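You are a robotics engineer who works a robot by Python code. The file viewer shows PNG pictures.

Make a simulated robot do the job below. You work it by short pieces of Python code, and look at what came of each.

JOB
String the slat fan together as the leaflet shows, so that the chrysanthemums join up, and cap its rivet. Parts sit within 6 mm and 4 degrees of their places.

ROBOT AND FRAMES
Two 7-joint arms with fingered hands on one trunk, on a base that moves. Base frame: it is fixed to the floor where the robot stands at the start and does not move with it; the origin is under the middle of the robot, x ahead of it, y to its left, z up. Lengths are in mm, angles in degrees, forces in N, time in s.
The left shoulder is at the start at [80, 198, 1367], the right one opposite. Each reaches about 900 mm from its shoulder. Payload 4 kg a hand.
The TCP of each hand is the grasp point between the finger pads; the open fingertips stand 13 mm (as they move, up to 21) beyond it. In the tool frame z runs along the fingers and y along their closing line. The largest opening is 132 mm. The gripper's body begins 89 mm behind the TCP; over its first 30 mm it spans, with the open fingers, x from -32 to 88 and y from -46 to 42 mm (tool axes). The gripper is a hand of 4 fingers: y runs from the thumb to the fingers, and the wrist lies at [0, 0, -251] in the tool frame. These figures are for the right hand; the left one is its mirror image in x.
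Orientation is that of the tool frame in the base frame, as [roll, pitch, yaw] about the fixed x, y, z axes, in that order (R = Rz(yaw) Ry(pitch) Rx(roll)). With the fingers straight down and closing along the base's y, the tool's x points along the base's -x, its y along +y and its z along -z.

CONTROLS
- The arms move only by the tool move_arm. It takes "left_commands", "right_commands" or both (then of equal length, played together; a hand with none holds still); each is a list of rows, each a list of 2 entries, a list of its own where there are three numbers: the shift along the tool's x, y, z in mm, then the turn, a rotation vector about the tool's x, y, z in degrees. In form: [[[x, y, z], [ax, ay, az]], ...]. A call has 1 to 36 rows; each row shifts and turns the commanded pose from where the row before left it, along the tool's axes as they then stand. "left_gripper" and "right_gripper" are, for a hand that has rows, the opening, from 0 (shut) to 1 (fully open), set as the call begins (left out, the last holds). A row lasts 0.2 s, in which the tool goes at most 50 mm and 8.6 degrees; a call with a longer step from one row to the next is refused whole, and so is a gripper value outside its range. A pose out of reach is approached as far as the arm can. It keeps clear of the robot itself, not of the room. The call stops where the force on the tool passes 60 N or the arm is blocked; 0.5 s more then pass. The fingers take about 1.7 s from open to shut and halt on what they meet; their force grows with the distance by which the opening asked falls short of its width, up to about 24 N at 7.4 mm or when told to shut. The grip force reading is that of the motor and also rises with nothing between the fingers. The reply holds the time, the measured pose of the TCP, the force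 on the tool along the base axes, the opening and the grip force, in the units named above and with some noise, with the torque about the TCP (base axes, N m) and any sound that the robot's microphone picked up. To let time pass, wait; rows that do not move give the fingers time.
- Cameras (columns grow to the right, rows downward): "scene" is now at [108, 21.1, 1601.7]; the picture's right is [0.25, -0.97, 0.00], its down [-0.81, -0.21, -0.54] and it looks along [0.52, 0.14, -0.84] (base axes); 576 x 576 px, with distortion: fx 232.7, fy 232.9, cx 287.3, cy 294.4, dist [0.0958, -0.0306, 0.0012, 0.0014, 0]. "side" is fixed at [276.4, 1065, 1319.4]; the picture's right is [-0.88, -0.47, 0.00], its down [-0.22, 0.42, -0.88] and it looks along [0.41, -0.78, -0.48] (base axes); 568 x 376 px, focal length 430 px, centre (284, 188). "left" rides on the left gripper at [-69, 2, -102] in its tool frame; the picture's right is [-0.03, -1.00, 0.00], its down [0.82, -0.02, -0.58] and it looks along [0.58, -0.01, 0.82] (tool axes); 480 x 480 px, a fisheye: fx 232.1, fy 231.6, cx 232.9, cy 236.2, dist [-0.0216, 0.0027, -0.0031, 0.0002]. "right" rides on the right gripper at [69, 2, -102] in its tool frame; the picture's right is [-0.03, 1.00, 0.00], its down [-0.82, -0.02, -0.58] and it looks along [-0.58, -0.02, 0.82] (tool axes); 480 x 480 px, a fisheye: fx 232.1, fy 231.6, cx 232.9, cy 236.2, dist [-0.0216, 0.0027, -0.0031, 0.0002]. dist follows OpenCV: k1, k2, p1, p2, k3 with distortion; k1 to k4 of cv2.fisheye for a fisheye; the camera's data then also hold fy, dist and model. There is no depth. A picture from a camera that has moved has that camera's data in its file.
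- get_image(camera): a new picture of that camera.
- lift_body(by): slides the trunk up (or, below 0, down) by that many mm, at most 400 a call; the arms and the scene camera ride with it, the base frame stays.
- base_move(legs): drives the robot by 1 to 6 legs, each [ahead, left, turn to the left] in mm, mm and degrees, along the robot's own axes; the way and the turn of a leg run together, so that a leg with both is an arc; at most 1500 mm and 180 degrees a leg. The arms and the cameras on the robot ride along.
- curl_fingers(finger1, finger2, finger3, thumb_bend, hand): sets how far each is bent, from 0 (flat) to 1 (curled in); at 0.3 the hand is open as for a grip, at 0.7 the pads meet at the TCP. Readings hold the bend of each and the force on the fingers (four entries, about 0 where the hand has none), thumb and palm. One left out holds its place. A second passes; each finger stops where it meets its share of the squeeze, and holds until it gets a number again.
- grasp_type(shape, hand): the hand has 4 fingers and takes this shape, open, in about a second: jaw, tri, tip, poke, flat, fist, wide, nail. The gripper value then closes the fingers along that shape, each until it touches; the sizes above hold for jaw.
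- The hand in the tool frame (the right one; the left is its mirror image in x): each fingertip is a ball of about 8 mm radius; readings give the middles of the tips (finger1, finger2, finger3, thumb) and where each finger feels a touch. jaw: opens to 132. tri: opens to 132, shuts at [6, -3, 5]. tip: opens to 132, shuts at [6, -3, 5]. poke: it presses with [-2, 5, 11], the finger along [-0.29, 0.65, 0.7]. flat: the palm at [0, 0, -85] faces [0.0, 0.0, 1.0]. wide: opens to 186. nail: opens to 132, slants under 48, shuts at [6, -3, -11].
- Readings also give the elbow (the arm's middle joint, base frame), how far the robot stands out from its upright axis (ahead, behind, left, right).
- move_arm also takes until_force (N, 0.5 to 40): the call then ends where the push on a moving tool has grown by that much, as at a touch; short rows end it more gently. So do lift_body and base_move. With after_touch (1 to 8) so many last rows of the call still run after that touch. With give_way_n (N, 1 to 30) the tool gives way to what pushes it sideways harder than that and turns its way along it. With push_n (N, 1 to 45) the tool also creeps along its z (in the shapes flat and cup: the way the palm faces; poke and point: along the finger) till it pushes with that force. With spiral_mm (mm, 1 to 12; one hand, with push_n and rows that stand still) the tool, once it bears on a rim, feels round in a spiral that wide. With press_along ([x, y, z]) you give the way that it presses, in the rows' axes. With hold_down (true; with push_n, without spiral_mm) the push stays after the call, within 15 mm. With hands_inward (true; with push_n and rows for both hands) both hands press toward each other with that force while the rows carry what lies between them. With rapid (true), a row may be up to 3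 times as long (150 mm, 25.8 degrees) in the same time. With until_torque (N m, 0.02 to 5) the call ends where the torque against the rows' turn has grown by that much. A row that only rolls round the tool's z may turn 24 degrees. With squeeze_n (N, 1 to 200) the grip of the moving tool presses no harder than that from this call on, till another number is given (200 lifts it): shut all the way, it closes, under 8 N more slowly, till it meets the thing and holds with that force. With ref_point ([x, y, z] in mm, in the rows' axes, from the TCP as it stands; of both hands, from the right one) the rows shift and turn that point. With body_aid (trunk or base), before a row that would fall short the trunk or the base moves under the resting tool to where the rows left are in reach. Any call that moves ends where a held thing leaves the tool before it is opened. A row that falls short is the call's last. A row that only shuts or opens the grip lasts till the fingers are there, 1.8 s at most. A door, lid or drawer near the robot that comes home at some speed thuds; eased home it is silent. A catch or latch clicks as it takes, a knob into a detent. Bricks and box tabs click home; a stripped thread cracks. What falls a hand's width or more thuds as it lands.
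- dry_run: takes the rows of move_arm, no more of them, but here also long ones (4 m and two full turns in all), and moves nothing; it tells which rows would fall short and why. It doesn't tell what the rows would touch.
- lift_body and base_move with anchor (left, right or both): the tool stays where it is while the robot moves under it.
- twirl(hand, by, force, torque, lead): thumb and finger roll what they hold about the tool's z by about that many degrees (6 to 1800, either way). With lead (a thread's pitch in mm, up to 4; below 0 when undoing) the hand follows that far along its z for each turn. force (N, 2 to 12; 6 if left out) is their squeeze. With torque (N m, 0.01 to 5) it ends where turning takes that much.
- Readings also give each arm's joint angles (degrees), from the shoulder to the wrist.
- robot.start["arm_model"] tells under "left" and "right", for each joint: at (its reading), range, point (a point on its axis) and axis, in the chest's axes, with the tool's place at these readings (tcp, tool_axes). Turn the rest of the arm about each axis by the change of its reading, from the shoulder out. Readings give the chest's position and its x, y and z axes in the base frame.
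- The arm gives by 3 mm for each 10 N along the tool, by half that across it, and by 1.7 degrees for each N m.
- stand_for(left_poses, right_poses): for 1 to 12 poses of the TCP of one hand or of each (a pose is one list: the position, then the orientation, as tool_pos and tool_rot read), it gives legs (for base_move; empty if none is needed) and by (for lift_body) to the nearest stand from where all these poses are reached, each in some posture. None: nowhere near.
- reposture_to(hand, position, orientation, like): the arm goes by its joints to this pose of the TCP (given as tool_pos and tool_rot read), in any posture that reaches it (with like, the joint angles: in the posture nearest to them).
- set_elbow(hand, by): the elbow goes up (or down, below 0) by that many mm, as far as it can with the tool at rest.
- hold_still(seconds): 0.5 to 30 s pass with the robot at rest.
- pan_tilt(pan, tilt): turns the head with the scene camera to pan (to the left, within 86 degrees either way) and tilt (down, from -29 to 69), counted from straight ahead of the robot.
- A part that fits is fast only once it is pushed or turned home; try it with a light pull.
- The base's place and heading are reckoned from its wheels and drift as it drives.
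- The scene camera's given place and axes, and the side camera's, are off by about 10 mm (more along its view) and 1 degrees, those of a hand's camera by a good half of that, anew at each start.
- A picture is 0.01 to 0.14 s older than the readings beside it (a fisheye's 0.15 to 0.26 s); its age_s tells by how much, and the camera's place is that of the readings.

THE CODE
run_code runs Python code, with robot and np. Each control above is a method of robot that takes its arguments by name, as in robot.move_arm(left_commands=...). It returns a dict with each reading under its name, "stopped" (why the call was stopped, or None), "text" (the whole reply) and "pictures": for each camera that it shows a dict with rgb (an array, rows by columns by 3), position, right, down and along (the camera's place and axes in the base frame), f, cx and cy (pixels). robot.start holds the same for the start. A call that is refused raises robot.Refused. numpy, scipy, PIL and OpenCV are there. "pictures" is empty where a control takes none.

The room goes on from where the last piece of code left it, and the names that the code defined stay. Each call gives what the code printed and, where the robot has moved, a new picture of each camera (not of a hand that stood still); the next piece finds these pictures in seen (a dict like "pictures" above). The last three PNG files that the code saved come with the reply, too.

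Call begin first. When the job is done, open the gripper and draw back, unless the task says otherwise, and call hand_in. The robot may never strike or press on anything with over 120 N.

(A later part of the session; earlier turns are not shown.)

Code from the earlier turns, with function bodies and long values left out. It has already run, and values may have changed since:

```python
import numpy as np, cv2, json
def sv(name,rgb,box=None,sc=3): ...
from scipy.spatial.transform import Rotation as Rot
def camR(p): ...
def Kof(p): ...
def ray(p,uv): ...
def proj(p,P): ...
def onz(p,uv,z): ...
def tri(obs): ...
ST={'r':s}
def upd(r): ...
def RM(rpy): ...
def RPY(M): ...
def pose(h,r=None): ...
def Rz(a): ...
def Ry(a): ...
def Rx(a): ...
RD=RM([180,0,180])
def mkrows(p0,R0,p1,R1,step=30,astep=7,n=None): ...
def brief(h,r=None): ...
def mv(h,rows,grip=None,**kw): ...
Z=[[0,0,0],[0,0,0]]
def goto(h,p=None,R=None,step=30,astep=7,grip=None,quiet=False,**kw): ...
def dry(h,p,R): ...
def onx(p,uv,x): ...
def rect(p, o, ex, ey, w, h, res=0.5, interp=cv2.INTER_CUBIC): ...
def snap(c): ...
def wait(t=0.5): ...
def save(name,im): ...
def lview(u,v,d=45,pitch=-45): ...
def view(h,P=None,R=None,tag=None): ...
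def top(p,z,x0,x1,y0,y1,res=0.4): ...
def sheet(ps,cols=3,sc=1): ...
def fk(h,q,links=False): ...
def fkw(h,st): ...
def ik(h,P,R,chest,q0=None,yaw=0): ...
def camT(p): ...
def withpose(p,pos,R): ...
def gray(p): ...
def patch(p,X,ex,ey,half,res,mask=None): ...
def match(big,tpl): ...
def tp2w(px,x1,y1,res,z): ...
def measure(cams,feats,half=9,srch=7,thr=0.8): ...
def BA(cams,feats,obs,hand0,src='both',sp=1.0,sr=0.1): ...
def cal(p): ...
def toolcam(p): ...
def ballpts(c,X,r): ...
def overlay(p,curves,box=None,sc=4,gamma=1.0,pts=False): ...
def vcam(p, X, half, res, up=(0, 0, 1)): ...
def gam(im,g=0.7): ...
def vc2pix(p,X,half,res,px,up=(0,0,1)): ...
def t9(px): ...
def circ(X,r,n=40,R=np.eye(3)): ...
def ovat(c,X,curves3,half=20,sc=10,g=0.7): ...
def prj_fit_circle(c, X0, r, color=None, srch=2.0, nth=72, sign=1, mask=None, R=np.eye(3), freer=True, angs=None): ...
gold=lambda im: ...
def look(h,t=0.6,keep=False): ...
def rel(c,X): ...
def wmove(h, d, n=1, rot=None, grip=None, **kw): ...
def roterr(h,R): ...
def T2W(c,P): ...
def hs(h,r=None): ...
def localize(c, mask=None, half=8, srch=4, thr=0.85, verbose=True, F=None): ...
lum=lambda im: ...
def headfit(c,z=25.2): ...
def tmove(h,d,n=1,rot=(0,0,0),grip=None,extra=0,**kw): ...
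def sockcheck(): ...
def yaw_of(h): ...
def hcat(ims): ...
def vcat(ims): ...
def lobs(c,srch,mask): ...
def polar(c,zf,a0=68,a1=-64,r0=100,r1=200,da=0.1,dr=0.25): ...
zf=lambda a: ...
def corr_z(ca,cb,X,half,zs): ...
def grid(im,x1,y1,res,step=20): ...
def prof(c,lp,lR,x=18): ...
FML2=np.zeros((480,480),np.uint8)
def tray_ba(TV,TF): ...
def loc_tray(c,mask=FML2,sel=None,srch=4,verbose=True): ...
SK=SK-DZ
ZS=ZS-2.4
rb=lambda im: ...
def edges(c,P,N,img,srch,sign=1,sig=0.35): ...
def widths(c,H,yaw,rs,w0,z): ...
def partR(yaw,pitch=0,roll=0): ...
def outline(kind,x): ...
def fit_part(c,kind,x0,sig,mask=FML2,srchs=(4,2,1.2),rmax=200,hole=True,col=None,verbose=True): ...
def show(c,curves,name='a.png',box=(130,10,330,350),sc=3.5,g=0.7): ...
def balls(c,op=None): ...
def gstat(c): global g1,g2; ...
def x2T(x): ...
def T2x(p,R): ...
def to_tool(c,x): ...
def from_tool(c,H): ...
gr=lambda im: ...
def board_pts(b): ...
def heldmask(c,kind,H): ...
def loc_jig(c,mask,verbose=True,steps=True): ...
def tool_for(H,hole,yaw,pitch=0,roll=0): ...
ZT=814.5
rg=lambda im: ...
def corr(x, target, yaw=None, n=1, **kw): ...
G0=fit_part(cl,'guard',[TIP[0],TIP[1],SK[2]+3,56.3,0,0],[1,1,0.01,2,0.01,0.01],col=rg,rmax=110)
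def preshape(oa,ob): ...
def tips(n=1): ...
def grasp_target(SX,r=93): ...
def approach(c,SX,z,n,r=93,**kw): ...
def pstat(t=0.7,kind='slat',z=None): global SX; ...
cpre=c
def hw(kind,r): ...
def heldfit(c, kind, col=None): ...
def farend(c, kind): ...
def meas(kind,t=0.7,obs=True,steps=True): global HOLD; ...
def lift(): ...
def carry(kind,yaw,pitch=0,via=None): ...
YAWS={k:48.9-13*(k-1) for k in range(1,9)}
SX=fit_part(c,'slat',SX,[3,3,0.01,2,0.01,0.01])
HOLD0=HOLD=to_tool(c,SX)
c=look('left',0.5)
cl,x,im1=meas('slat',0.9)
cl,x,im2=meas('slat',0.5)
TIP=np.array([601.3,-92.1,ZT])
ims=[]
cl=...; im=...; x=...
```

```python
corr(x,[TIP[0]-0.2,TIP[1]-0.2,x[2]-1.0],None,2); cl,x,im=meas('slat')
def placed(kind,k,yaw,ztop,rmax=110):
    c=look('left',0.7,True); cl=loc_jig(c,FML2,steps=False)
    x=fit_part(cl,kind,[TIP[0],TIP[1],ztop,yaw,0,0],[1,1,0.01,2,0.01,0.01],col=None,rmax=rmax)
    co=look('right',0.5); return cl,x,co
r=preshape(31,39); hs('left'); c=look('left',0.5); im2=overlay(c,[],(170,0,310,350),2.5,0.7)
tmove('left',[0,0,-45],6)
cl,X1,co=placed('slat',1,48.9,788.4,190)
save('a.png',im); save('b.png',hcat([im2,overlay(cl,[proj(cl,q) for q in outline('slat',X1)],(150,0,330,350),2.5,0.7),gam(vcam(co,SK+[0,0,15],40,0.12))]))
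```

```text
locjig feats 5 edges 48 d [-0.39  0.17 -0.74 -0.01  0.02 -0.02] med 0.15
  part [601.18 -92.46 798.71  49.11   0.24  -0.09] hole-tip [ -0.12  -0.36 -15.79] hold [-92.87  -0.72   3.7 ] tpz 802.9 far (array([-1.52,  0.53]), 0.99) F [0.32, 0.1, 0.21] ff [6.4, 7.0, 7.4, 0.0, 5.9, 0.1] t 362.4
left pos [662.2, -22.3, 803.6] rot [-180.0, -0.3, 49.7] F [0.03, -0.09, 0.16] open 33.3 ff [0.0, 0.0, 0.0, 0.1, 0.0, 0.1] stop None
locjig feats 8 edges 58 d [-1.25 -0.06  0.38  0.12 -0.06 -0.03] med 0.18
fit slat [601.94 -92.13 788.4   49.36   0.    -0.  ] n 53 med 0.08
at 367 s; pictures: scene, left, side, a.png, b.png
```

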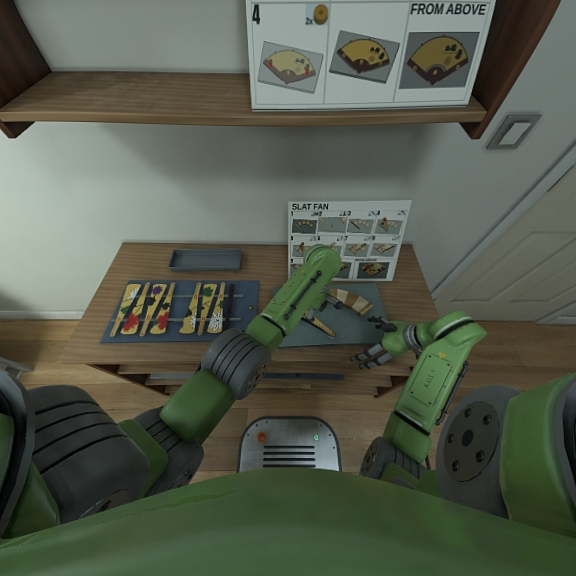

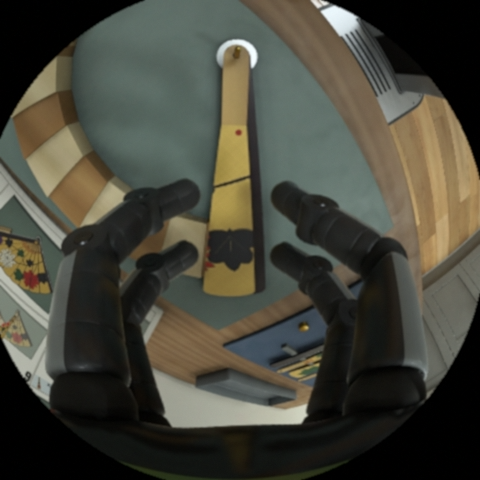

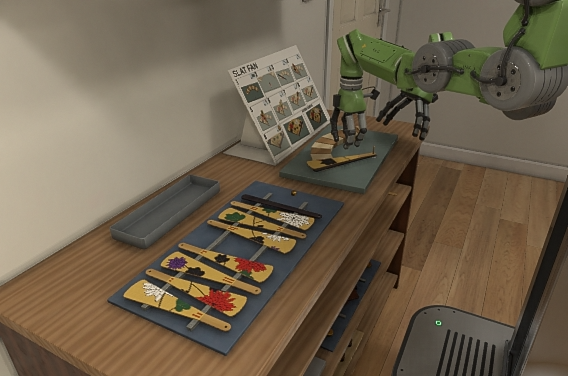

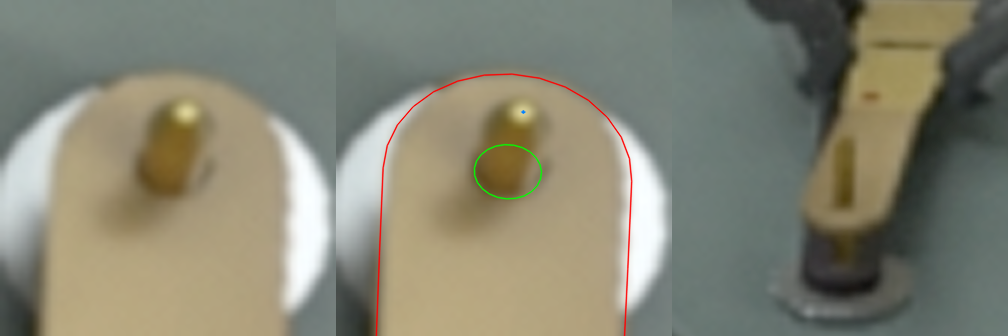

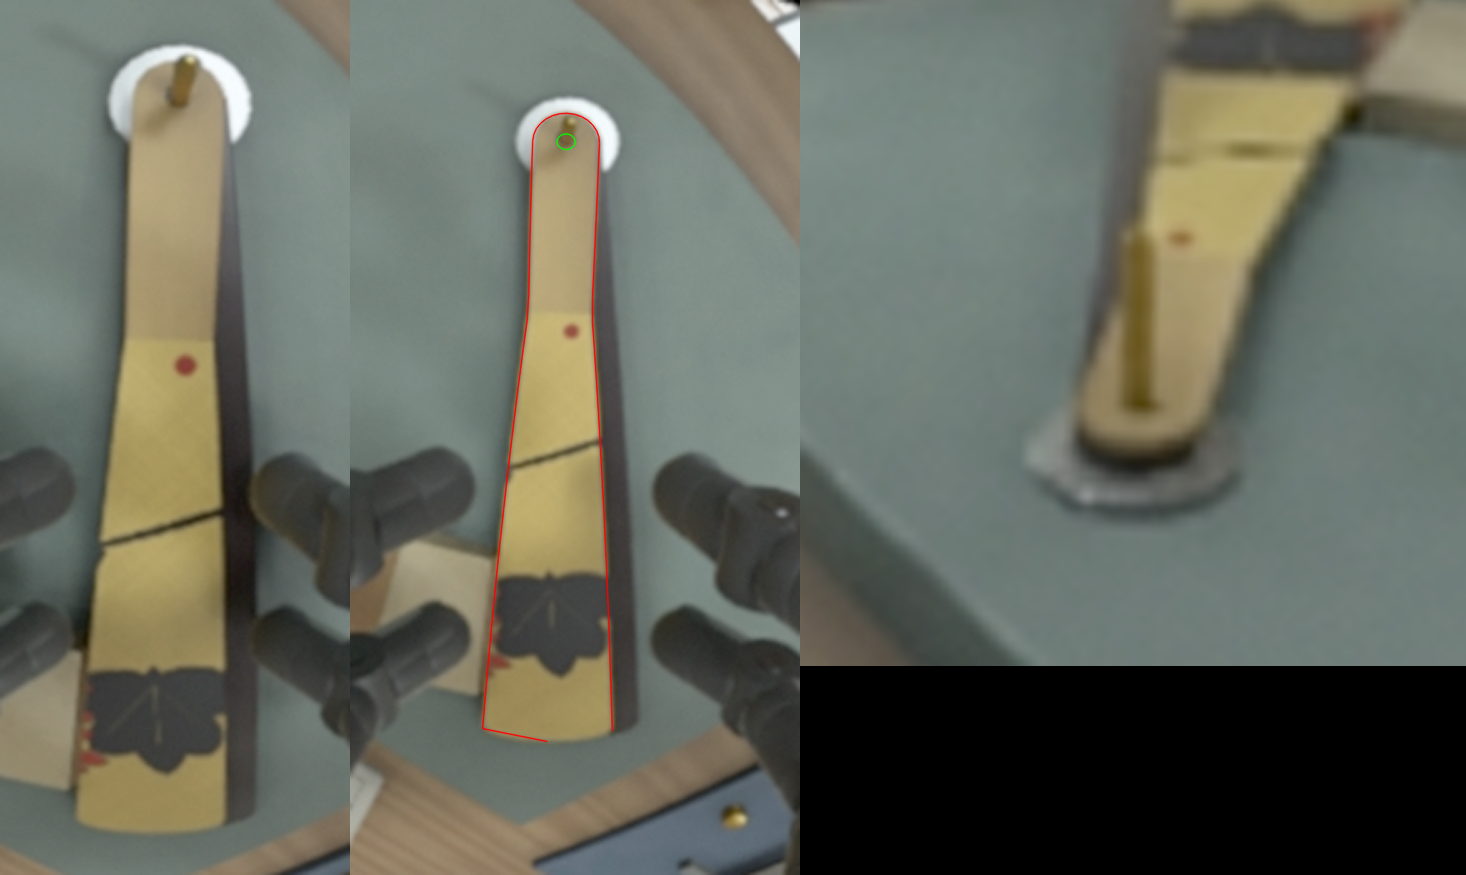

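```python
def q7yaw():
    st=ST['r']; q=st['left_joint angles']; y=yaw_of('left'); est=180+q[6]+q[0]+45   # unwrapped yaw of Rz(yaw)@RD
    return y+360*np.round((est-y)/360)
def travel(P,R,yaw,step=25,astep=6,grip=None):
    # straight line, turning about z by the unwrapped yaw difference
    p0,R0=pose('left'); y0=q7yaw(); P=np.array(P,float)
    n=max(1,int(np.ceil(np.linalg.norm(P-p0)/step)),int(np.ceil(abs(yaw-y0)/astep)))
    A=Rz(-y0)@R0; B=Rz(-yaw)@R; rv=Rot.from_matrix(A.T@B).as_rotvec(); n=max(n,int(np.ceil(np.degrees(np.linalg.norm(rv))/3)))
    rows=[]; pp,RR=p0,R0
    for i in range(1,n+1):
        u=i/n; p=p0+(P-p0)*u; Ri=Rz(y0+(yaw-y0)*u)@A@Rot.from_rotvec(rv*u).as_matrix()
        rows.append([(RR.T@(p-pp)).tolist(),Rot.from_matrix(RR.T@Ri).as_rotvec(degrees=True).tolist()]); pp,RR=p,Ri
    for i in range(0,n,36):
        t=robot.dry_run(left_commands=rows[i:i+36])['text']
        if not t.startswith('every'): print(t); raise Exception('reach')
        r=mv('left',rows[i:i+36],grip if i==0 else None)
        if r['stopped']: print(r['stopped']); raise Exception('stopped')
    brief('left'); print('   q',r['left_joint angles'])
def hover(H,yaw,z=802):
    global SX
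    SX=np.array([H[0],H[1],ZS,yaw,0,0.]); P,R=grasp_target(SX)
    p0=pose('left')[0]
    if p0[2]<865: wmove('left',[0,0,872-p0[2]],2)
    travel([P[0],P[1],860],R,yaw+180,step=35,astep=8); wait(0.5); goto('left',[P[0],P[1],z],R,step=12); preshape(25,33)
    c=look('left',0.6); SX=fit_part(c,'slat',SX,[5,5,0.01,3,0.01,0.01],srchs=(7,4,2,1.2)); print(c['tp'],RPY(c['tR']))
    show(c,outline('slat',SX)+balls(c,(25,33)),box=(110,10,370,350),sc=3); return c
print(q7yaw())
c=hover([820.4,613],180)
```

```text
229.70000000000002
left t 372.3 pos [729.4, 614.4, 859.0] rot [-179.9, -0.1, 180.0] F [-0.7, -0.6, 0.3] open 33.8 gf 0.1 stopped None
   q [37.1, 43.3, 34.0, 10.4, 33.7, -106.3, 86.4]
left t 374.3 pos [728.6, 612.2, 803.3] rot [-179.8, -0.2, 180.0] F [0.0, -0.1, 0.1] open 33.8 gf 0.0 stopped None
fit slat [819.87 612.67 778.42 180.13   0.    -0.  ] n 67 med 0.06
[728.6 612.1 803.6] [-179.9   -0.2 -180. ]
at 376 s; pictures: scene, left, side, a.png
```

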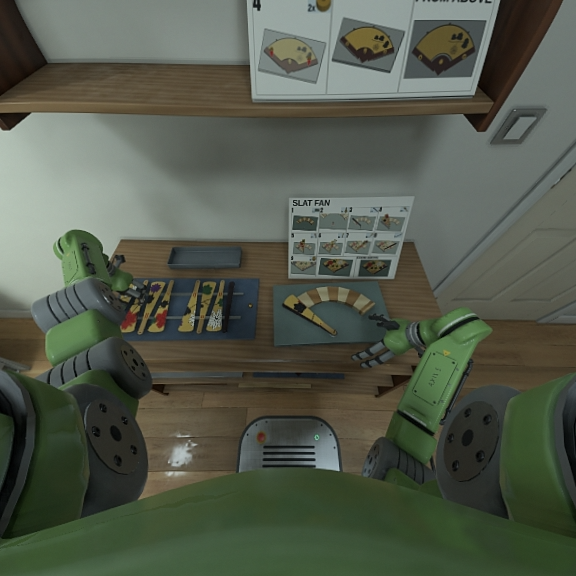

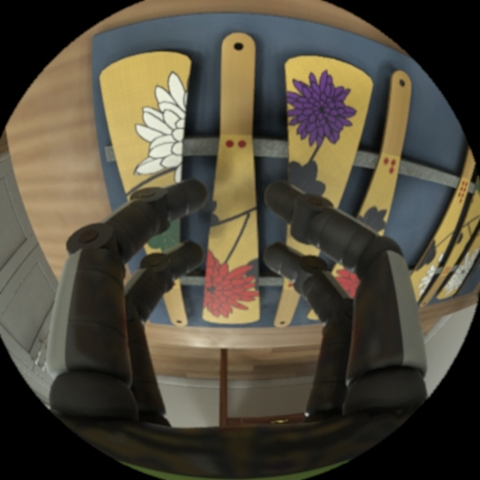

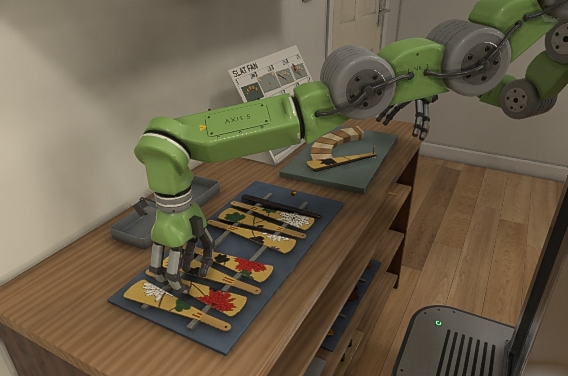

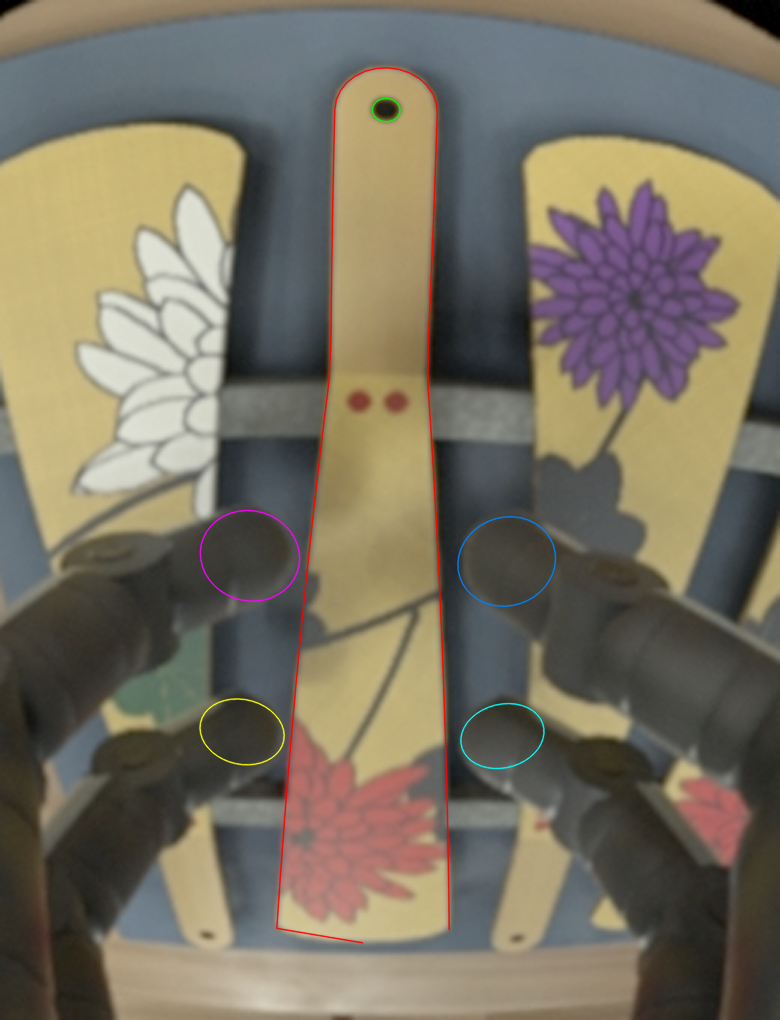

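```python
def pstat(t=0.7,kind='slat'):
    global SX
    c=look('left',t); hs('left'); zt=ZS+(kind=='guard')
    x=fit_part(c,kind,np.r_[SX[:2],zt,SX[3],0,0],[3,3,0.01,2,0.01,0.01],verbose=False); x2=fit_part(c,kind,x,[3,3,3,2,0.01,0.01],verbose=False); SX=x
    c['zrel']=(to_tool(c,x)[0][2]+to_tool(c,x2)[0][2])/2
    print('   fit',x,'rel',to_tool(c,x)[0],'free z',to_tool(c,x2)[0][2].round(2),'lat err',(c['tR'].T@(grasp_target(x)[0]-c['tp']))[1].round(2)); return c
def descend(c):
    approach(c,SX,794.5,2); c=pstat()
    lat=(c['tR'].T@(grasp_target(SX)[0]-c['tp']))[1]
    if abs(lat)>0.8: approach(c,SX,794,1); c=pstat()
    approach(c,SX,c['tp'][2]-(c['zrel']-9),4,until_force=3); c=pstat()
    approach(c,SX,c['tp'][2]-(c['zrel']-4),5,until_force=3); c=pstat()
    if abs(c['zrel']-4)>0.6: tmove('left',[0,0,c['zrel']-4],1); c=pstat()
    return c
def grab(kind='slat'):
    global cpre,HOLD,HOLD0
    r=mv('left',[Z]*6,0,squeeze_n=8); c=pstat(0.5,kind); cpre=c
    x=SX.copy(); x[2]-=c['zrel']-to_tool(c,SX)[0][2]; x=fit_part(c,kind,x,[3,3,0.01,2,0.01,0.01],verbose=False)
    HOLD0=HOLD=to_tool(c,x); print('HOLD',HOLD[0]); ff=c['st']['left_finger forces']
    save('a.png',overlay(c,[proj(c,q) for q in outline(kind,x)],(130,10,350,350),3,0.7))
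    return min(ff[0],ff[1],ff[2],ff[4])>4
c=descend(c); print(grab())
```

```text
left pos [725.8, 614.4, 793.7] rot [-179.9, -0.2, 180.0] F [-0.06, -0.11, 0.1] open 27.6 ff [0.0, 0.1, 0.0, 0.0, 0.0, 0.0] stop None
   fit [818.99 614.17 778.42 180.14  -0.    -0.  ] rel [-93.24  -0.21  14.96] free z 14.97 lat err -0.03
left pos [724.6, 613.1, 786.1] rot [-179.9, -0.2, 180.0] F [0.17, 0.02, -0.4] open 27.6 ff [0.0, 0.0, 0.0, 0.0, 0.0, 0.0] stop None
   fit [818.29 613.49 778.42 180.17  -0.    -0.  ] rel [-93.72   0.4    7.36] free z 8.65 lat err 0.53
left pos [725.7, 613.8, 783.7] rot [-179.9, -0.2, 180.0] F [0.17, -0.18, 0.02] open 27.8 ff [0.1, 0.0, 0.0, 0.0, 0.1, 0.1] stop None
   fit [819.32 613.12 778.42 180.16  -0.    -0.  ] rel [-93.64  -0.67   4.96] free z 5.14 lat err -0.52
left pos [725.7, 613.4, 783.2] rot [-179.9, -0.2, 180.0] F [-0.14, -0.05, 0.08] open 27.8 ff [0.0, 0.0, 0.0, 0.1, 0.0, 0.0] stop None
   fit [819.12 613.65 778.42 180.16  -0.    -0.  ] rel [-93.44   0.25   4.46] free z 4.78 lat err 0.4
left pos [727.8, 612.6, 788.7] rot [179.9, 0.1, 180.0] F [0.35, -0.22, 7.54] open 18.4 ff [10.4, 12.8, 13.5, 0.1, 7.4, 0.0] stop None
    left_touch: [[-16.1, 9.9, 11.4], [20.1, 14.0, 11.1], [20.6, -16.8, 11.5], [-16.5, -12.4, 10.5]]
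   fit [818.79 611.46 778.42 179.82   0.    -0.  ] rel [-90.97  -1.16  10.44] free z 9.87 lat err -0.47
HOLD [-90.87  -1.15  10.15]
True
at 385 s; pictures: scene, left, side, a.png
```

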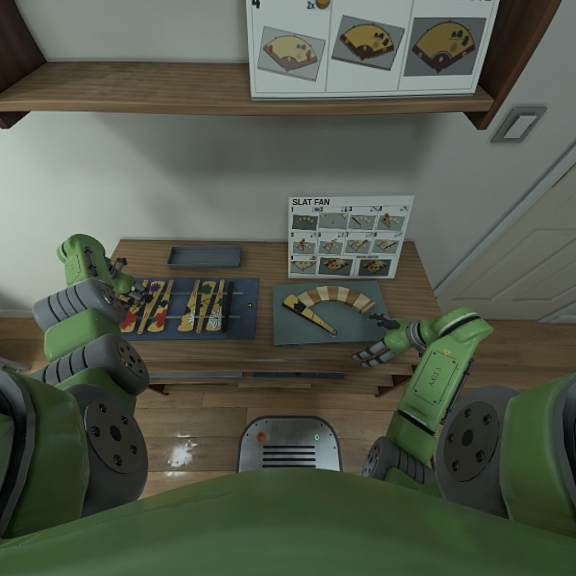

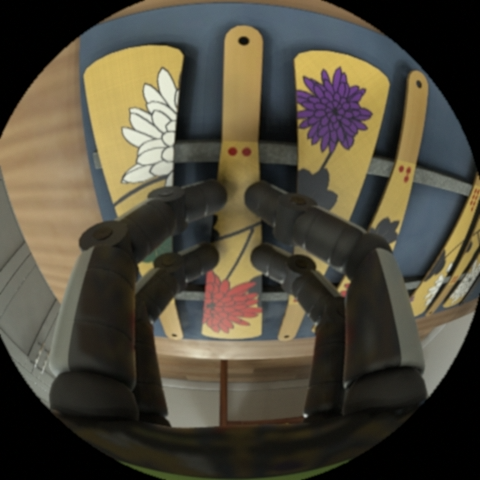

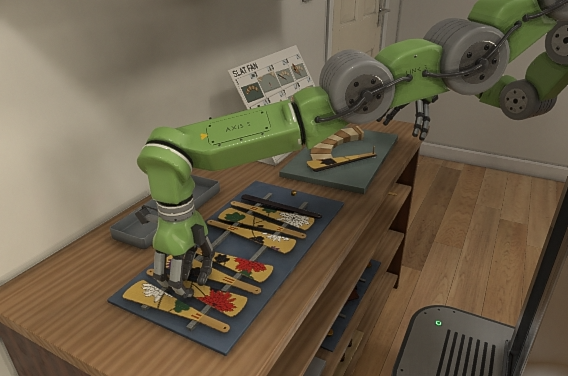

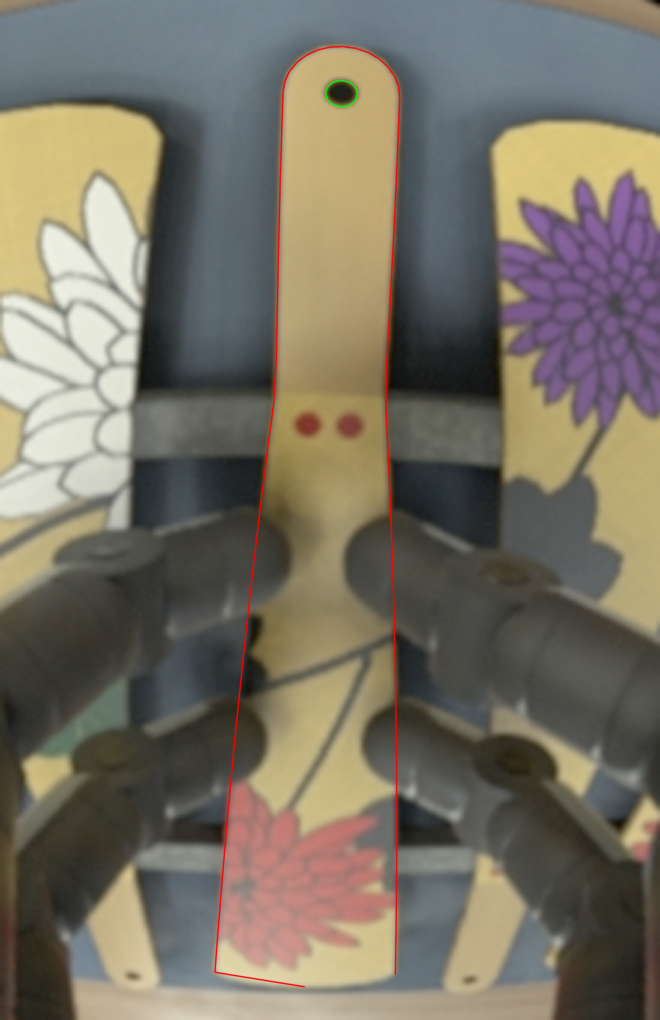

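```python
preshape(26,34); c=pstat(0.8)
save('a.png',overlay(c,[proj(c,q) for q in outline('slat',SX)],(130,10,350,350),3,0.7))
```

```text
left pos [726.2, 614.0, 783.4] rot [180.0, -0.2, 179.9] F [-0.15, -0.19, -0.18] open 27.5 ff [0.1, 0.0, 0.2, 0.0, 0.0, 0.0] stop None
   fit [818.24 616.   778.42 180.8   -0.    -0.  ] rel [-92.05   2.16   4.66] free z 4.44 lat err 1.1
at 387 s; pictures: scene, left, side, a.png
```

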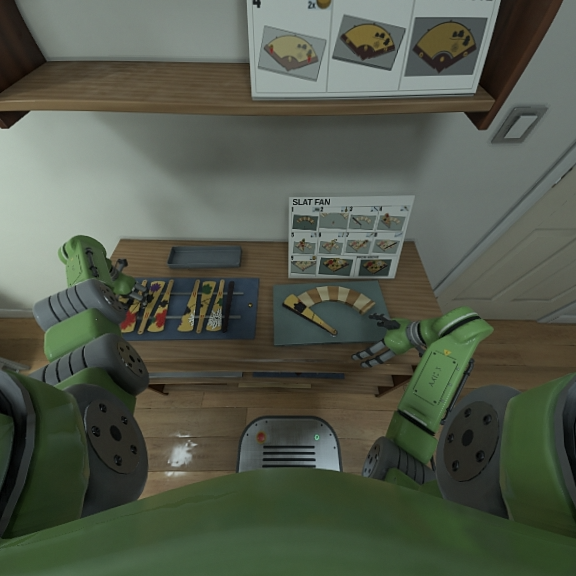

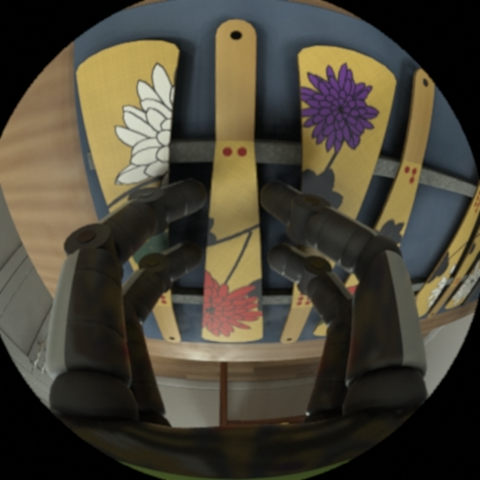

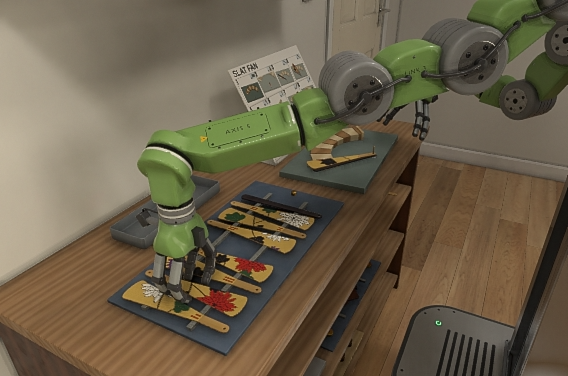

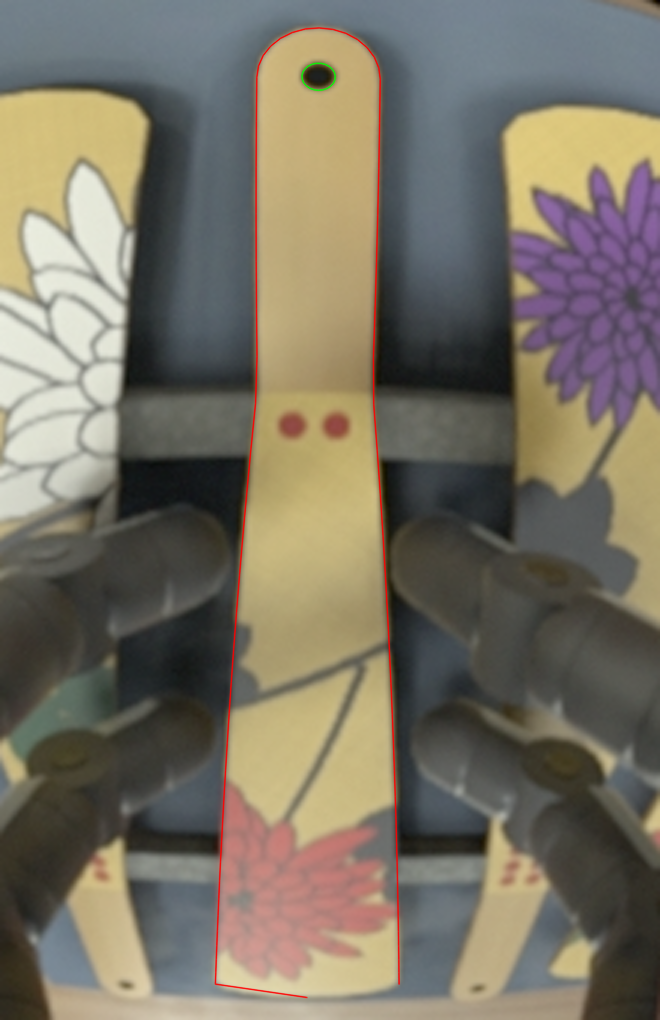

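```python
ZG=3.2
def settle_z(c):
    for i in range(3):
        if abs(c['zrel']-ZG)<=0.45: break
        tmove('left',[0,0,c['zrel']-ZG],1); c=pstat(0.8)
    return c
def grab(kind='slat',sq=6):
    global cpre,HOLD,HOLD0
    r=mv('left',[Z]*6,0,squeeze_n=sq); c=pstat(0.5,kind); cpre=c
    x=SX.copy(); x[2]-=c['zrel']-to_tool(c,SX)[0][2]; x=fit_part(c,kind,x,[3,3,0.01,2,0.01,0.01],verbose=False)
    HOLD0=HOLD=to_tool(c,x); print('HOLD',HOLD[0]); ff=c['st']['left_finger forces']
    save('a.png',overlay(c,[proj(c,q) for q in outline(kind,x)],(130,10,350,350),3,0.7))
    return min(ff[0],ff[1],ff[2],ff[4])>2.5 and HOLD[0][2]<4.6 and abs(c['st']['left_mean force'][2])<2.5
c=settle_z(c); print(grab())
```

```text
left pos [724.9, 613.1, 783.6] rot [-180.0, -0.1, -180.0] F [0.67, 0.27, 2.34] open 26.9 ff [0.3, 0.0, 2.5, 0.0, 0.1, 0.0] stop None
    left_touch: [[-21.2, 20.2, 14.9], -, [18.3, -25.2, 14.9], -]
   fit [817.77 615.15 778.42 180.9    0.     0.  ] rel [-92.88   2.05   5.02] free z 3.64 lat err 0.99
left pos [725.4, 613.3, 783.3] rot [179.9, -0.1, -180.0] F [0.07, -0.68, 4.31] open 26.6 ff [4.3, 0.0, 0.2, 0.0, 0.1, 0.0] stop None
    left_touch: [[-19.2, 18.6, 14.4], -, -, -]
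   fit [818.09 616.22 778.42 180.87   0.    -0.  ] rel [-92.7    2.91   4.73] free z 3.52 lat err 1.9
left pos [725.5, 613.7, 783.3] rot [179.8, -0.1, 180.0] F [-1.83, 0.56, 6.74] open 25.3 ff [5.3, 0.0, 1.6, 0.0, 0.0, 0.0] stop None
    left_touch: [[-19.4, 19.2, 14.6], -, [18.3, -24.9, 14.4], -]
   fit [817.84 614.96 778.42 180.78   0.     0.  ] rel [-92.35   1.24   4.73] free z 3.71 lat err 0.38
left pos [726.1, 614.3, 782.3] rot [179.9, 0.0, 179.9] F [-0.12, 0.35, 6.05] open 20.9 ff [6.8, 7.2, 5.2, 0.0, 9.2, 0.0] stop None
    left_touch: [[-17.9, 12.5, 6.0], [18.9, 16.5, 8.6], [19.1, -13.1, 5.7], [-17.8, -13.4, 7.5]]
   fit [816.9  613.76 778.42 179.28  -0.    -0.  ] rel [-90.8   -0.39   3.88] free z 3.88 lat err 1.02
HOLD [-90.8   -0.39   3.88]
False
at 393 s; pictures: scene, left, side, a.png
```

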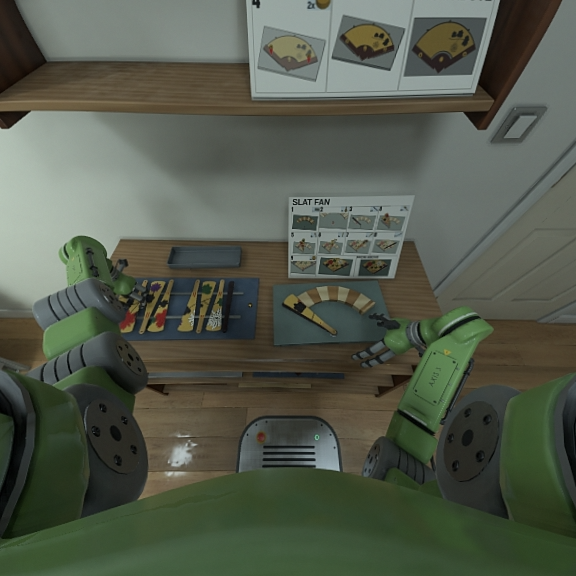

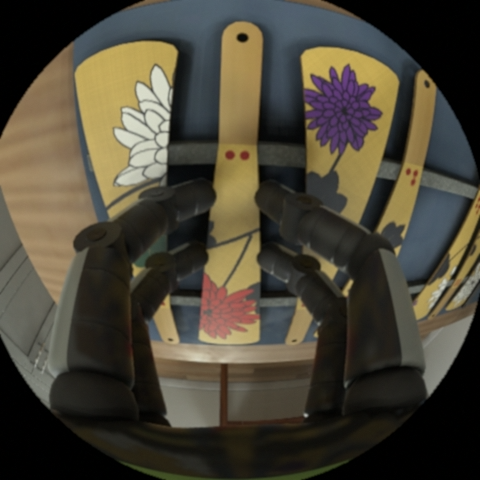

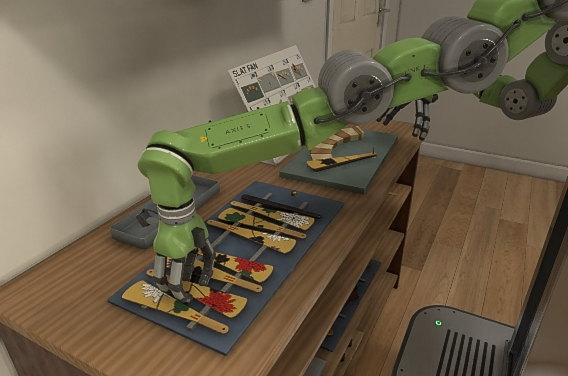

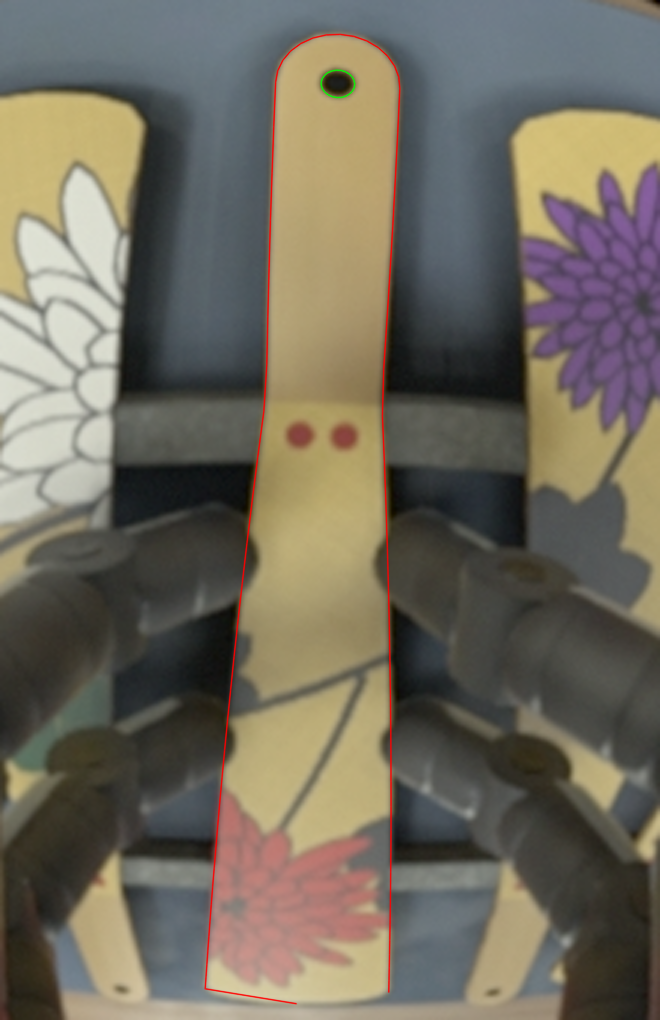

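```python
mv('left',[[[0,0,-2],[0,0,0]]]*5); c=look('left',0.7); hs('left'); x=heldfit(c,'slat'); print(to_tool(c,x)[0],farend(c,'slat'))
x2=fit_part(c,'slat',x,[3,3,3,2,2,0.01]); print(to_tool(c,x2)[0])
save('a.png',overlay(c,[proj(c,q) for q in outline('slat',x)],(130,10,350,350),3,0.7))
```

```text
left pos [724.7, 613.2, 790.9] rot [180.0, -0.1, 179.9] F [0.0, -0.29, -0.14] open 21.7 ff [4.7, 3.4, 3.6, 0.1, 4.5, 0.0] stop None
    left_touch: [[-18.4, 11.2, 5.4], [19.3, 16.6, 4.8], [18.2, -13.5, 5.3], [-18.3, -10.6, 5.3]]
[-90.59  -0.9    3.89] (array([-0.07,  0.51]), 0.96)
fit slat [815.37 612.12 786.59 179.1    0.18   0.1 ] n 66 med 0.04
[-90.68  -0.92   4.15]
at 395 s; pictures: scene, left, side, a.png
```

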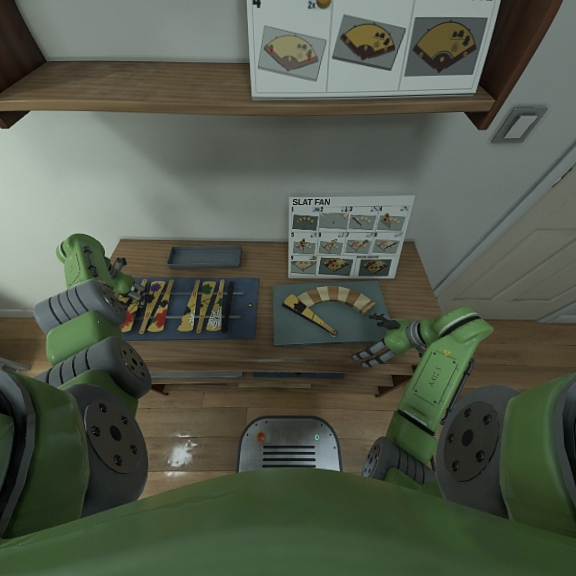

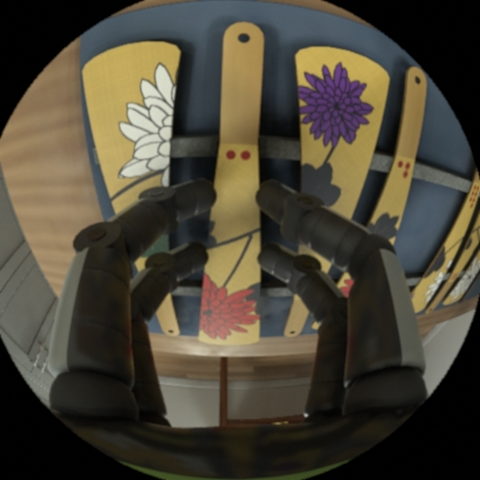

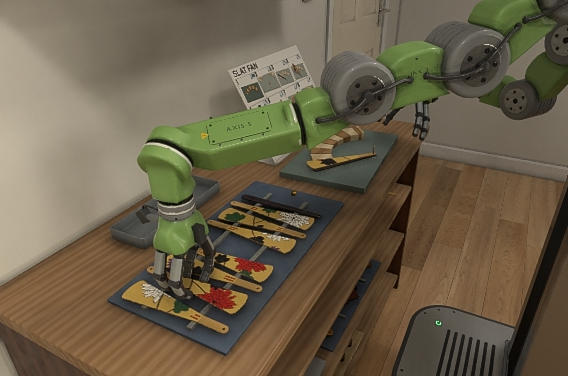

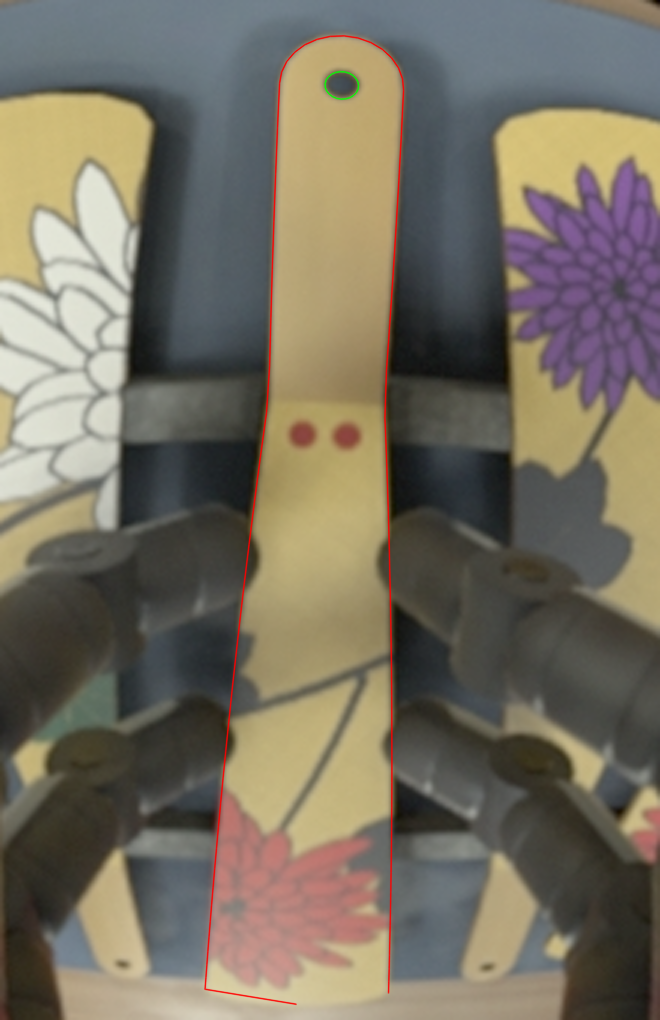

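```python
YAWS={k:48.85-13*(k-1) for k in range(1,9)}
def rebase(kind):
    global HOLD,HOLD0,cpre
    c=look('left',0.5); x=heldfit(c,kind); x2=fit_part(c,kind,x,[3,3,1,2,1,0.01],verbose=False)
    if kind=='slat': x[2]=x2[2]; x[4]=x2[4]; x[:2]=x2[:2]
    HOLD0=HOLD=to_tool(c,x); cpre=c; print('rebased',HOLD[0],x[4])
def carry(kind,yaw,pitch=0,via=None):
    wmove('left',[0,0,862-pose('left')[0][2]],6)
    P,R=tool_for(HOLD,TIP+[0,0,40],yaw,pitch)
    p0=pose('left')[0]; y0=q7yaw()
    ym=yaw+180 if abs(y0-yaw-180)<100 else (y0+2*(yaw+180))/3
    if p0[1]>300: travel([690,170,865],Rz(ym)@RD,ym,step=25,astep=6)
    travel(P,R,yaw+180,step=25,astep=6); wait(0.5)
    P,R=tool_for(HOLD,TIP+[0,0,14],yaw,pitch); goto('left',P,R,step=8)
def align(kind,yaw,th=2,n=4):
    cl,x,im=meas(kind,steps=False); ims=[]
    for i in range(n):
        corr(x,TIP+[0,0,th+(2.5 if i==0 else 1.5)],yaw if abs(yaw-x[3])>0.25 else None,3 if i==0 else 1); cl,x,im=meas(kind,0.9,steps=False); ims.append(im)
        if np.linalg.norm((x[:3]-TIP)[:2])<0.6 and abs(x[3]-yaw)<0.3 and x[2]-TIP[2]<th+3: break
    save('a.png',vcat(ims[-2:])); return cl,x
rebase('slat'); carry('slat',YAWS[2]); cl,x=align('slat',YAWS[2])
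```

```text
rebased [-90.64  -0.92   4.06] 0.09456173856969788
left t 402.2 pos [692.0, 168.1, 864.3] rot [179.9, 0.0, 83.8] F [0.6, -0.4, -0.7] open 20.5 gf 4.5 stopped None
   q [-11.7, -10.6, 73.6, 40.2, 46.7, -129.5, 52.0]
left t 404.5 pos [673.6, -37.5, 856.6] rot [-179.7, -0.1, 36.8] F [0.1, 0.2, 0.2] open 20.5 gf 4.1 stopped None
   q [-35.5, 11.1, 56.2, 31.1, 42.0, -122.1, 24.3]
left t 406.2 pos [676.2, -39.7, 833.4] rot [179.7, -0.1, 36.4] F [0.2, 0.9, -0.1] open 20.5 gf 4.8 stopped None
locjig feats 7 edges 45 d [-1.5   0.37  0.14  0.02 -0.03  0.01] med 0.12
  part [601.23 -92.62 829.36  35.83   0.15  -0.2 ] hole-tip [-0.07 -0.52 14.86] hold [-90.77  -0.75   4.07] tpz 833.6 far (array([ 0.43, -1.59]), 0.74) F [-0.14, -0.28, 0.03] ff [4.9, 3.2, 3.3, 0.0, 4.7, 0.0] t 406.9
locjig feats 6 edges 42 d [-1.09  0.36 -0.35  0.01 -0.01 -0.02] med 0.18
  part [601.54 -92.68 818.91  35.78   0.12  -0.2 ] hole-tip [ 0.24 -0.58  4.41] hold [-90.74  -0.73   4.07] tpz 823.2 far (array([ 0.45, -1.57]), 0.73) F [0.1, 0.07, -0.02] ff [4.7, 3.3, 3.2, 0.1, 4.6, 0.1] t 408.6
locjig feats 6 edges 43 d [-0.06  0.66  0.25 -0.01 -0.01 -0.02] med 0.11
  part [601.36 -92.58 818.11  35.77   0.12  -0.21] hole-tip [ 0.06 -0.48  3.61] hold [-90.75  -0.74   4.07] tpz 822.3 far (array([ 0.45, -1.58]), 0.73) F [0.27, -0.19, -0.06] ff [4.9, 3.2, 3.3, 0.0, 4.7, 0.0] t 409.9
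at 410 s; pictures: scene, left, side, a.png
```

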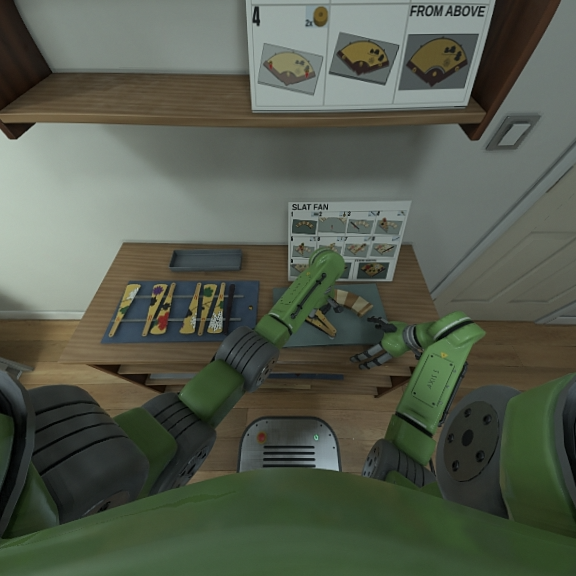

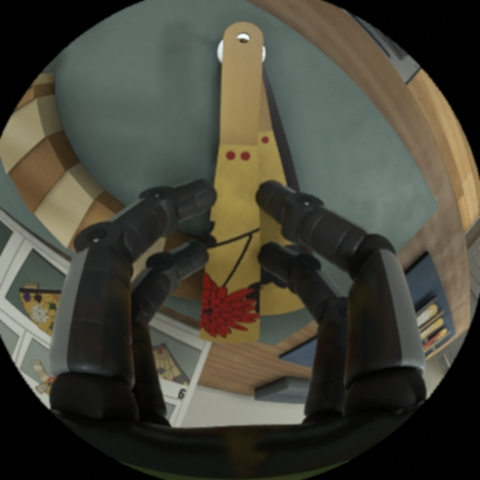

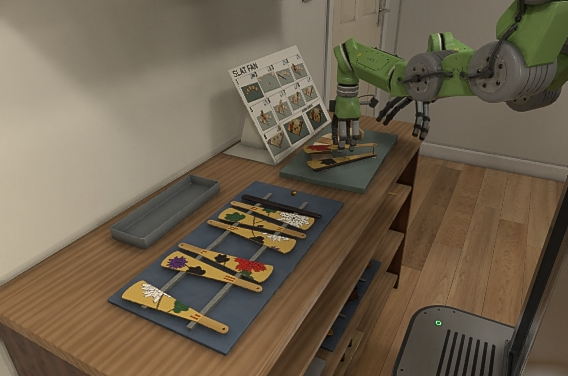

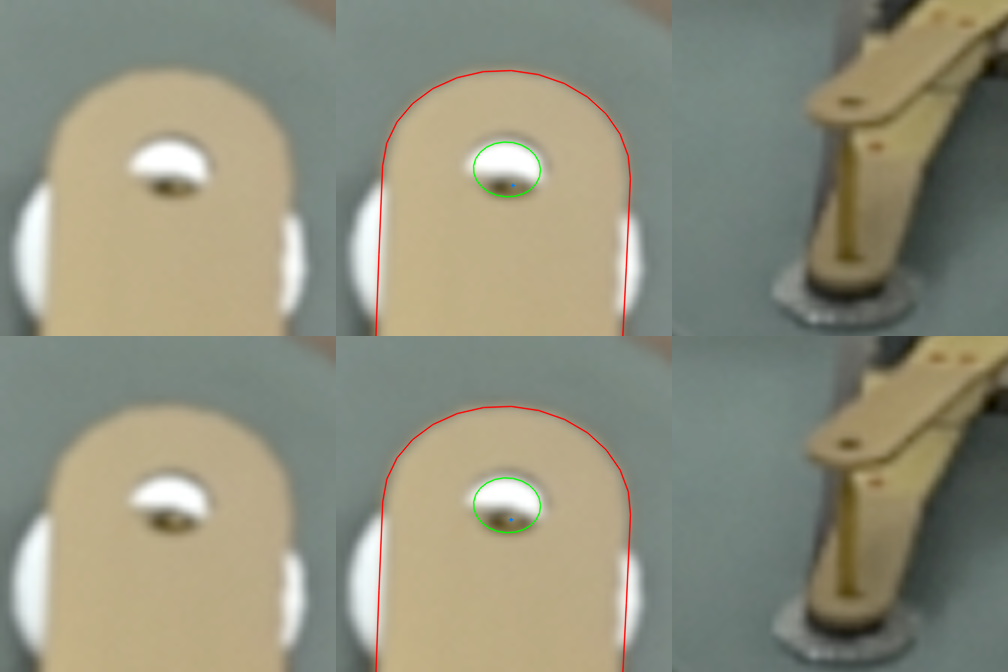

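```python
def thread(kind,cl,x,ztp,yaw,first=809):
    ims=[]
    corr(x,[TIP[0],TIP[1],max(first,x[2]+ztp-cl['tp'][2])],None,6,until_force=2.5); cl,x,im=meas(kind,steps=False); ims.append(im)
    for i in range(3):
        e=np.linalg.norm((x[:3]-TIP)[:2]); dz=ztp-cl['tp'][2]
        if e>2.0 or abs(cl['st']['left_mean force'][2])>1.0: print('CHECK'); break
        if e<0.7 and abs(dz)<0.7: break
        corr(x,[TIP[0],TIP[1],x[2]+dz],None,max(1,int(abs(dz)/2)),until_force=2.5); cl,x,im=meas(kind,steps=False); ims.append(im)
    save('a.png',vcat([ims[0],ims[-1]])); return cl,x
def release(kind,yaw,ztop):
    r=preshape(30,38) if kind=='slat' else mv('left',[Z]*4,24/132)
    hs('left'); c=look('left',0.5); im2=overlay(c,[],(170,0,310,350),2.5,0.7)
    tmove('left',[0,0,-45],6)
    cl,X,co=placed(kind,0,yaw,ztop,190)
    save('b.png',hcat([im2,overlay(cl,[proj(cl,q) for q in outline(kind,X)],(150,0,330,350),2.5,0.7),gam(vcam(co,SK+[0,0,15],40,0.12))])); return X
ZTOP={k:786.3+2.13*k for k in range(0,9)}; PLACED={0:G0,1:X1}
cl,x=thread('slat',cl,x,ZTOP[1]+16.7,YAWS[2])
if np.linalg.norm((x[:3]-TIP)[:2])<1.0 and x[2]<806: PLACED[2]=release('slat',YAWS[2],ZTOP[2])
```

```text
locjig feats 4 edges 42 d [-1.21 -0.8   1.43 -0.01  0.02 -0.03] med 0.15
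  part [601.11 -92.24 808.53  35.74   0.09  -0.19] hole-tip [-0.19 -0.14 -5.97] hold [-90.74  -0.73   4.07] tpz 812.7 far (array([ 0.47, -1.56]), 0.73) F [0.13, 0.16, -0.07] ff [4.7, 3.2, 3.3, 0.1, 4.7, 0.0] t 412.2
locjig feats 3 edges 45 d [-0.11 -0.09 -0.5  -0.02 -0.01 -0.06] med 0.14
  part [600.54 -91.4  800.97  35.66   0.04  -0.22] hole-tip [ -0.76   0.7  -13.53] hold [-90.7   -0.7    4.07] tpz 805.2 far (array([ 0.48, -1.59]), 0.73) F [0.09, -0.07, 0.07] ff [4.8, 3.2, 3.2, 0.1, 4.6, 0.0] t 413.9
locjig feats 3 edges 45 d [ 0.13  0.53 -0.01 -0.04 -0.01 -0.02] med 0.17
  part [601.38 -92.39 801.18  35.67   0.04  -0.24] hole-tip [  0.08  -0.29 -13.32] hold [-90.71  -0.73   4.07] tpz 805.4 far (array([ 0.45, -1.56]), 0.73) F [0.37, 0.11, -0.08] ff [4.8, 3.2, 3.4, 0.1, 4.6, 0.0] t 415.2
left pos [674.7, -39.8, 805.5] rot [179.7, -0.2, 36.4] F [-0.17, 0.12, -0.23] open 32.8 ff [0.0, 0.1, 0.0, 0.1, 0.1, 0.0] stop None
locjig feats 6 edges 62 d [-1.03  0.22 -0.34 -0.06  0.05 -0.01] med 0.16
fit slat [601.34 -91.8  790.56  35.24   0.    -0.  ] n 35 med 0.05
at 420 s; pictures: scene, left, side, a.png, b.png
```

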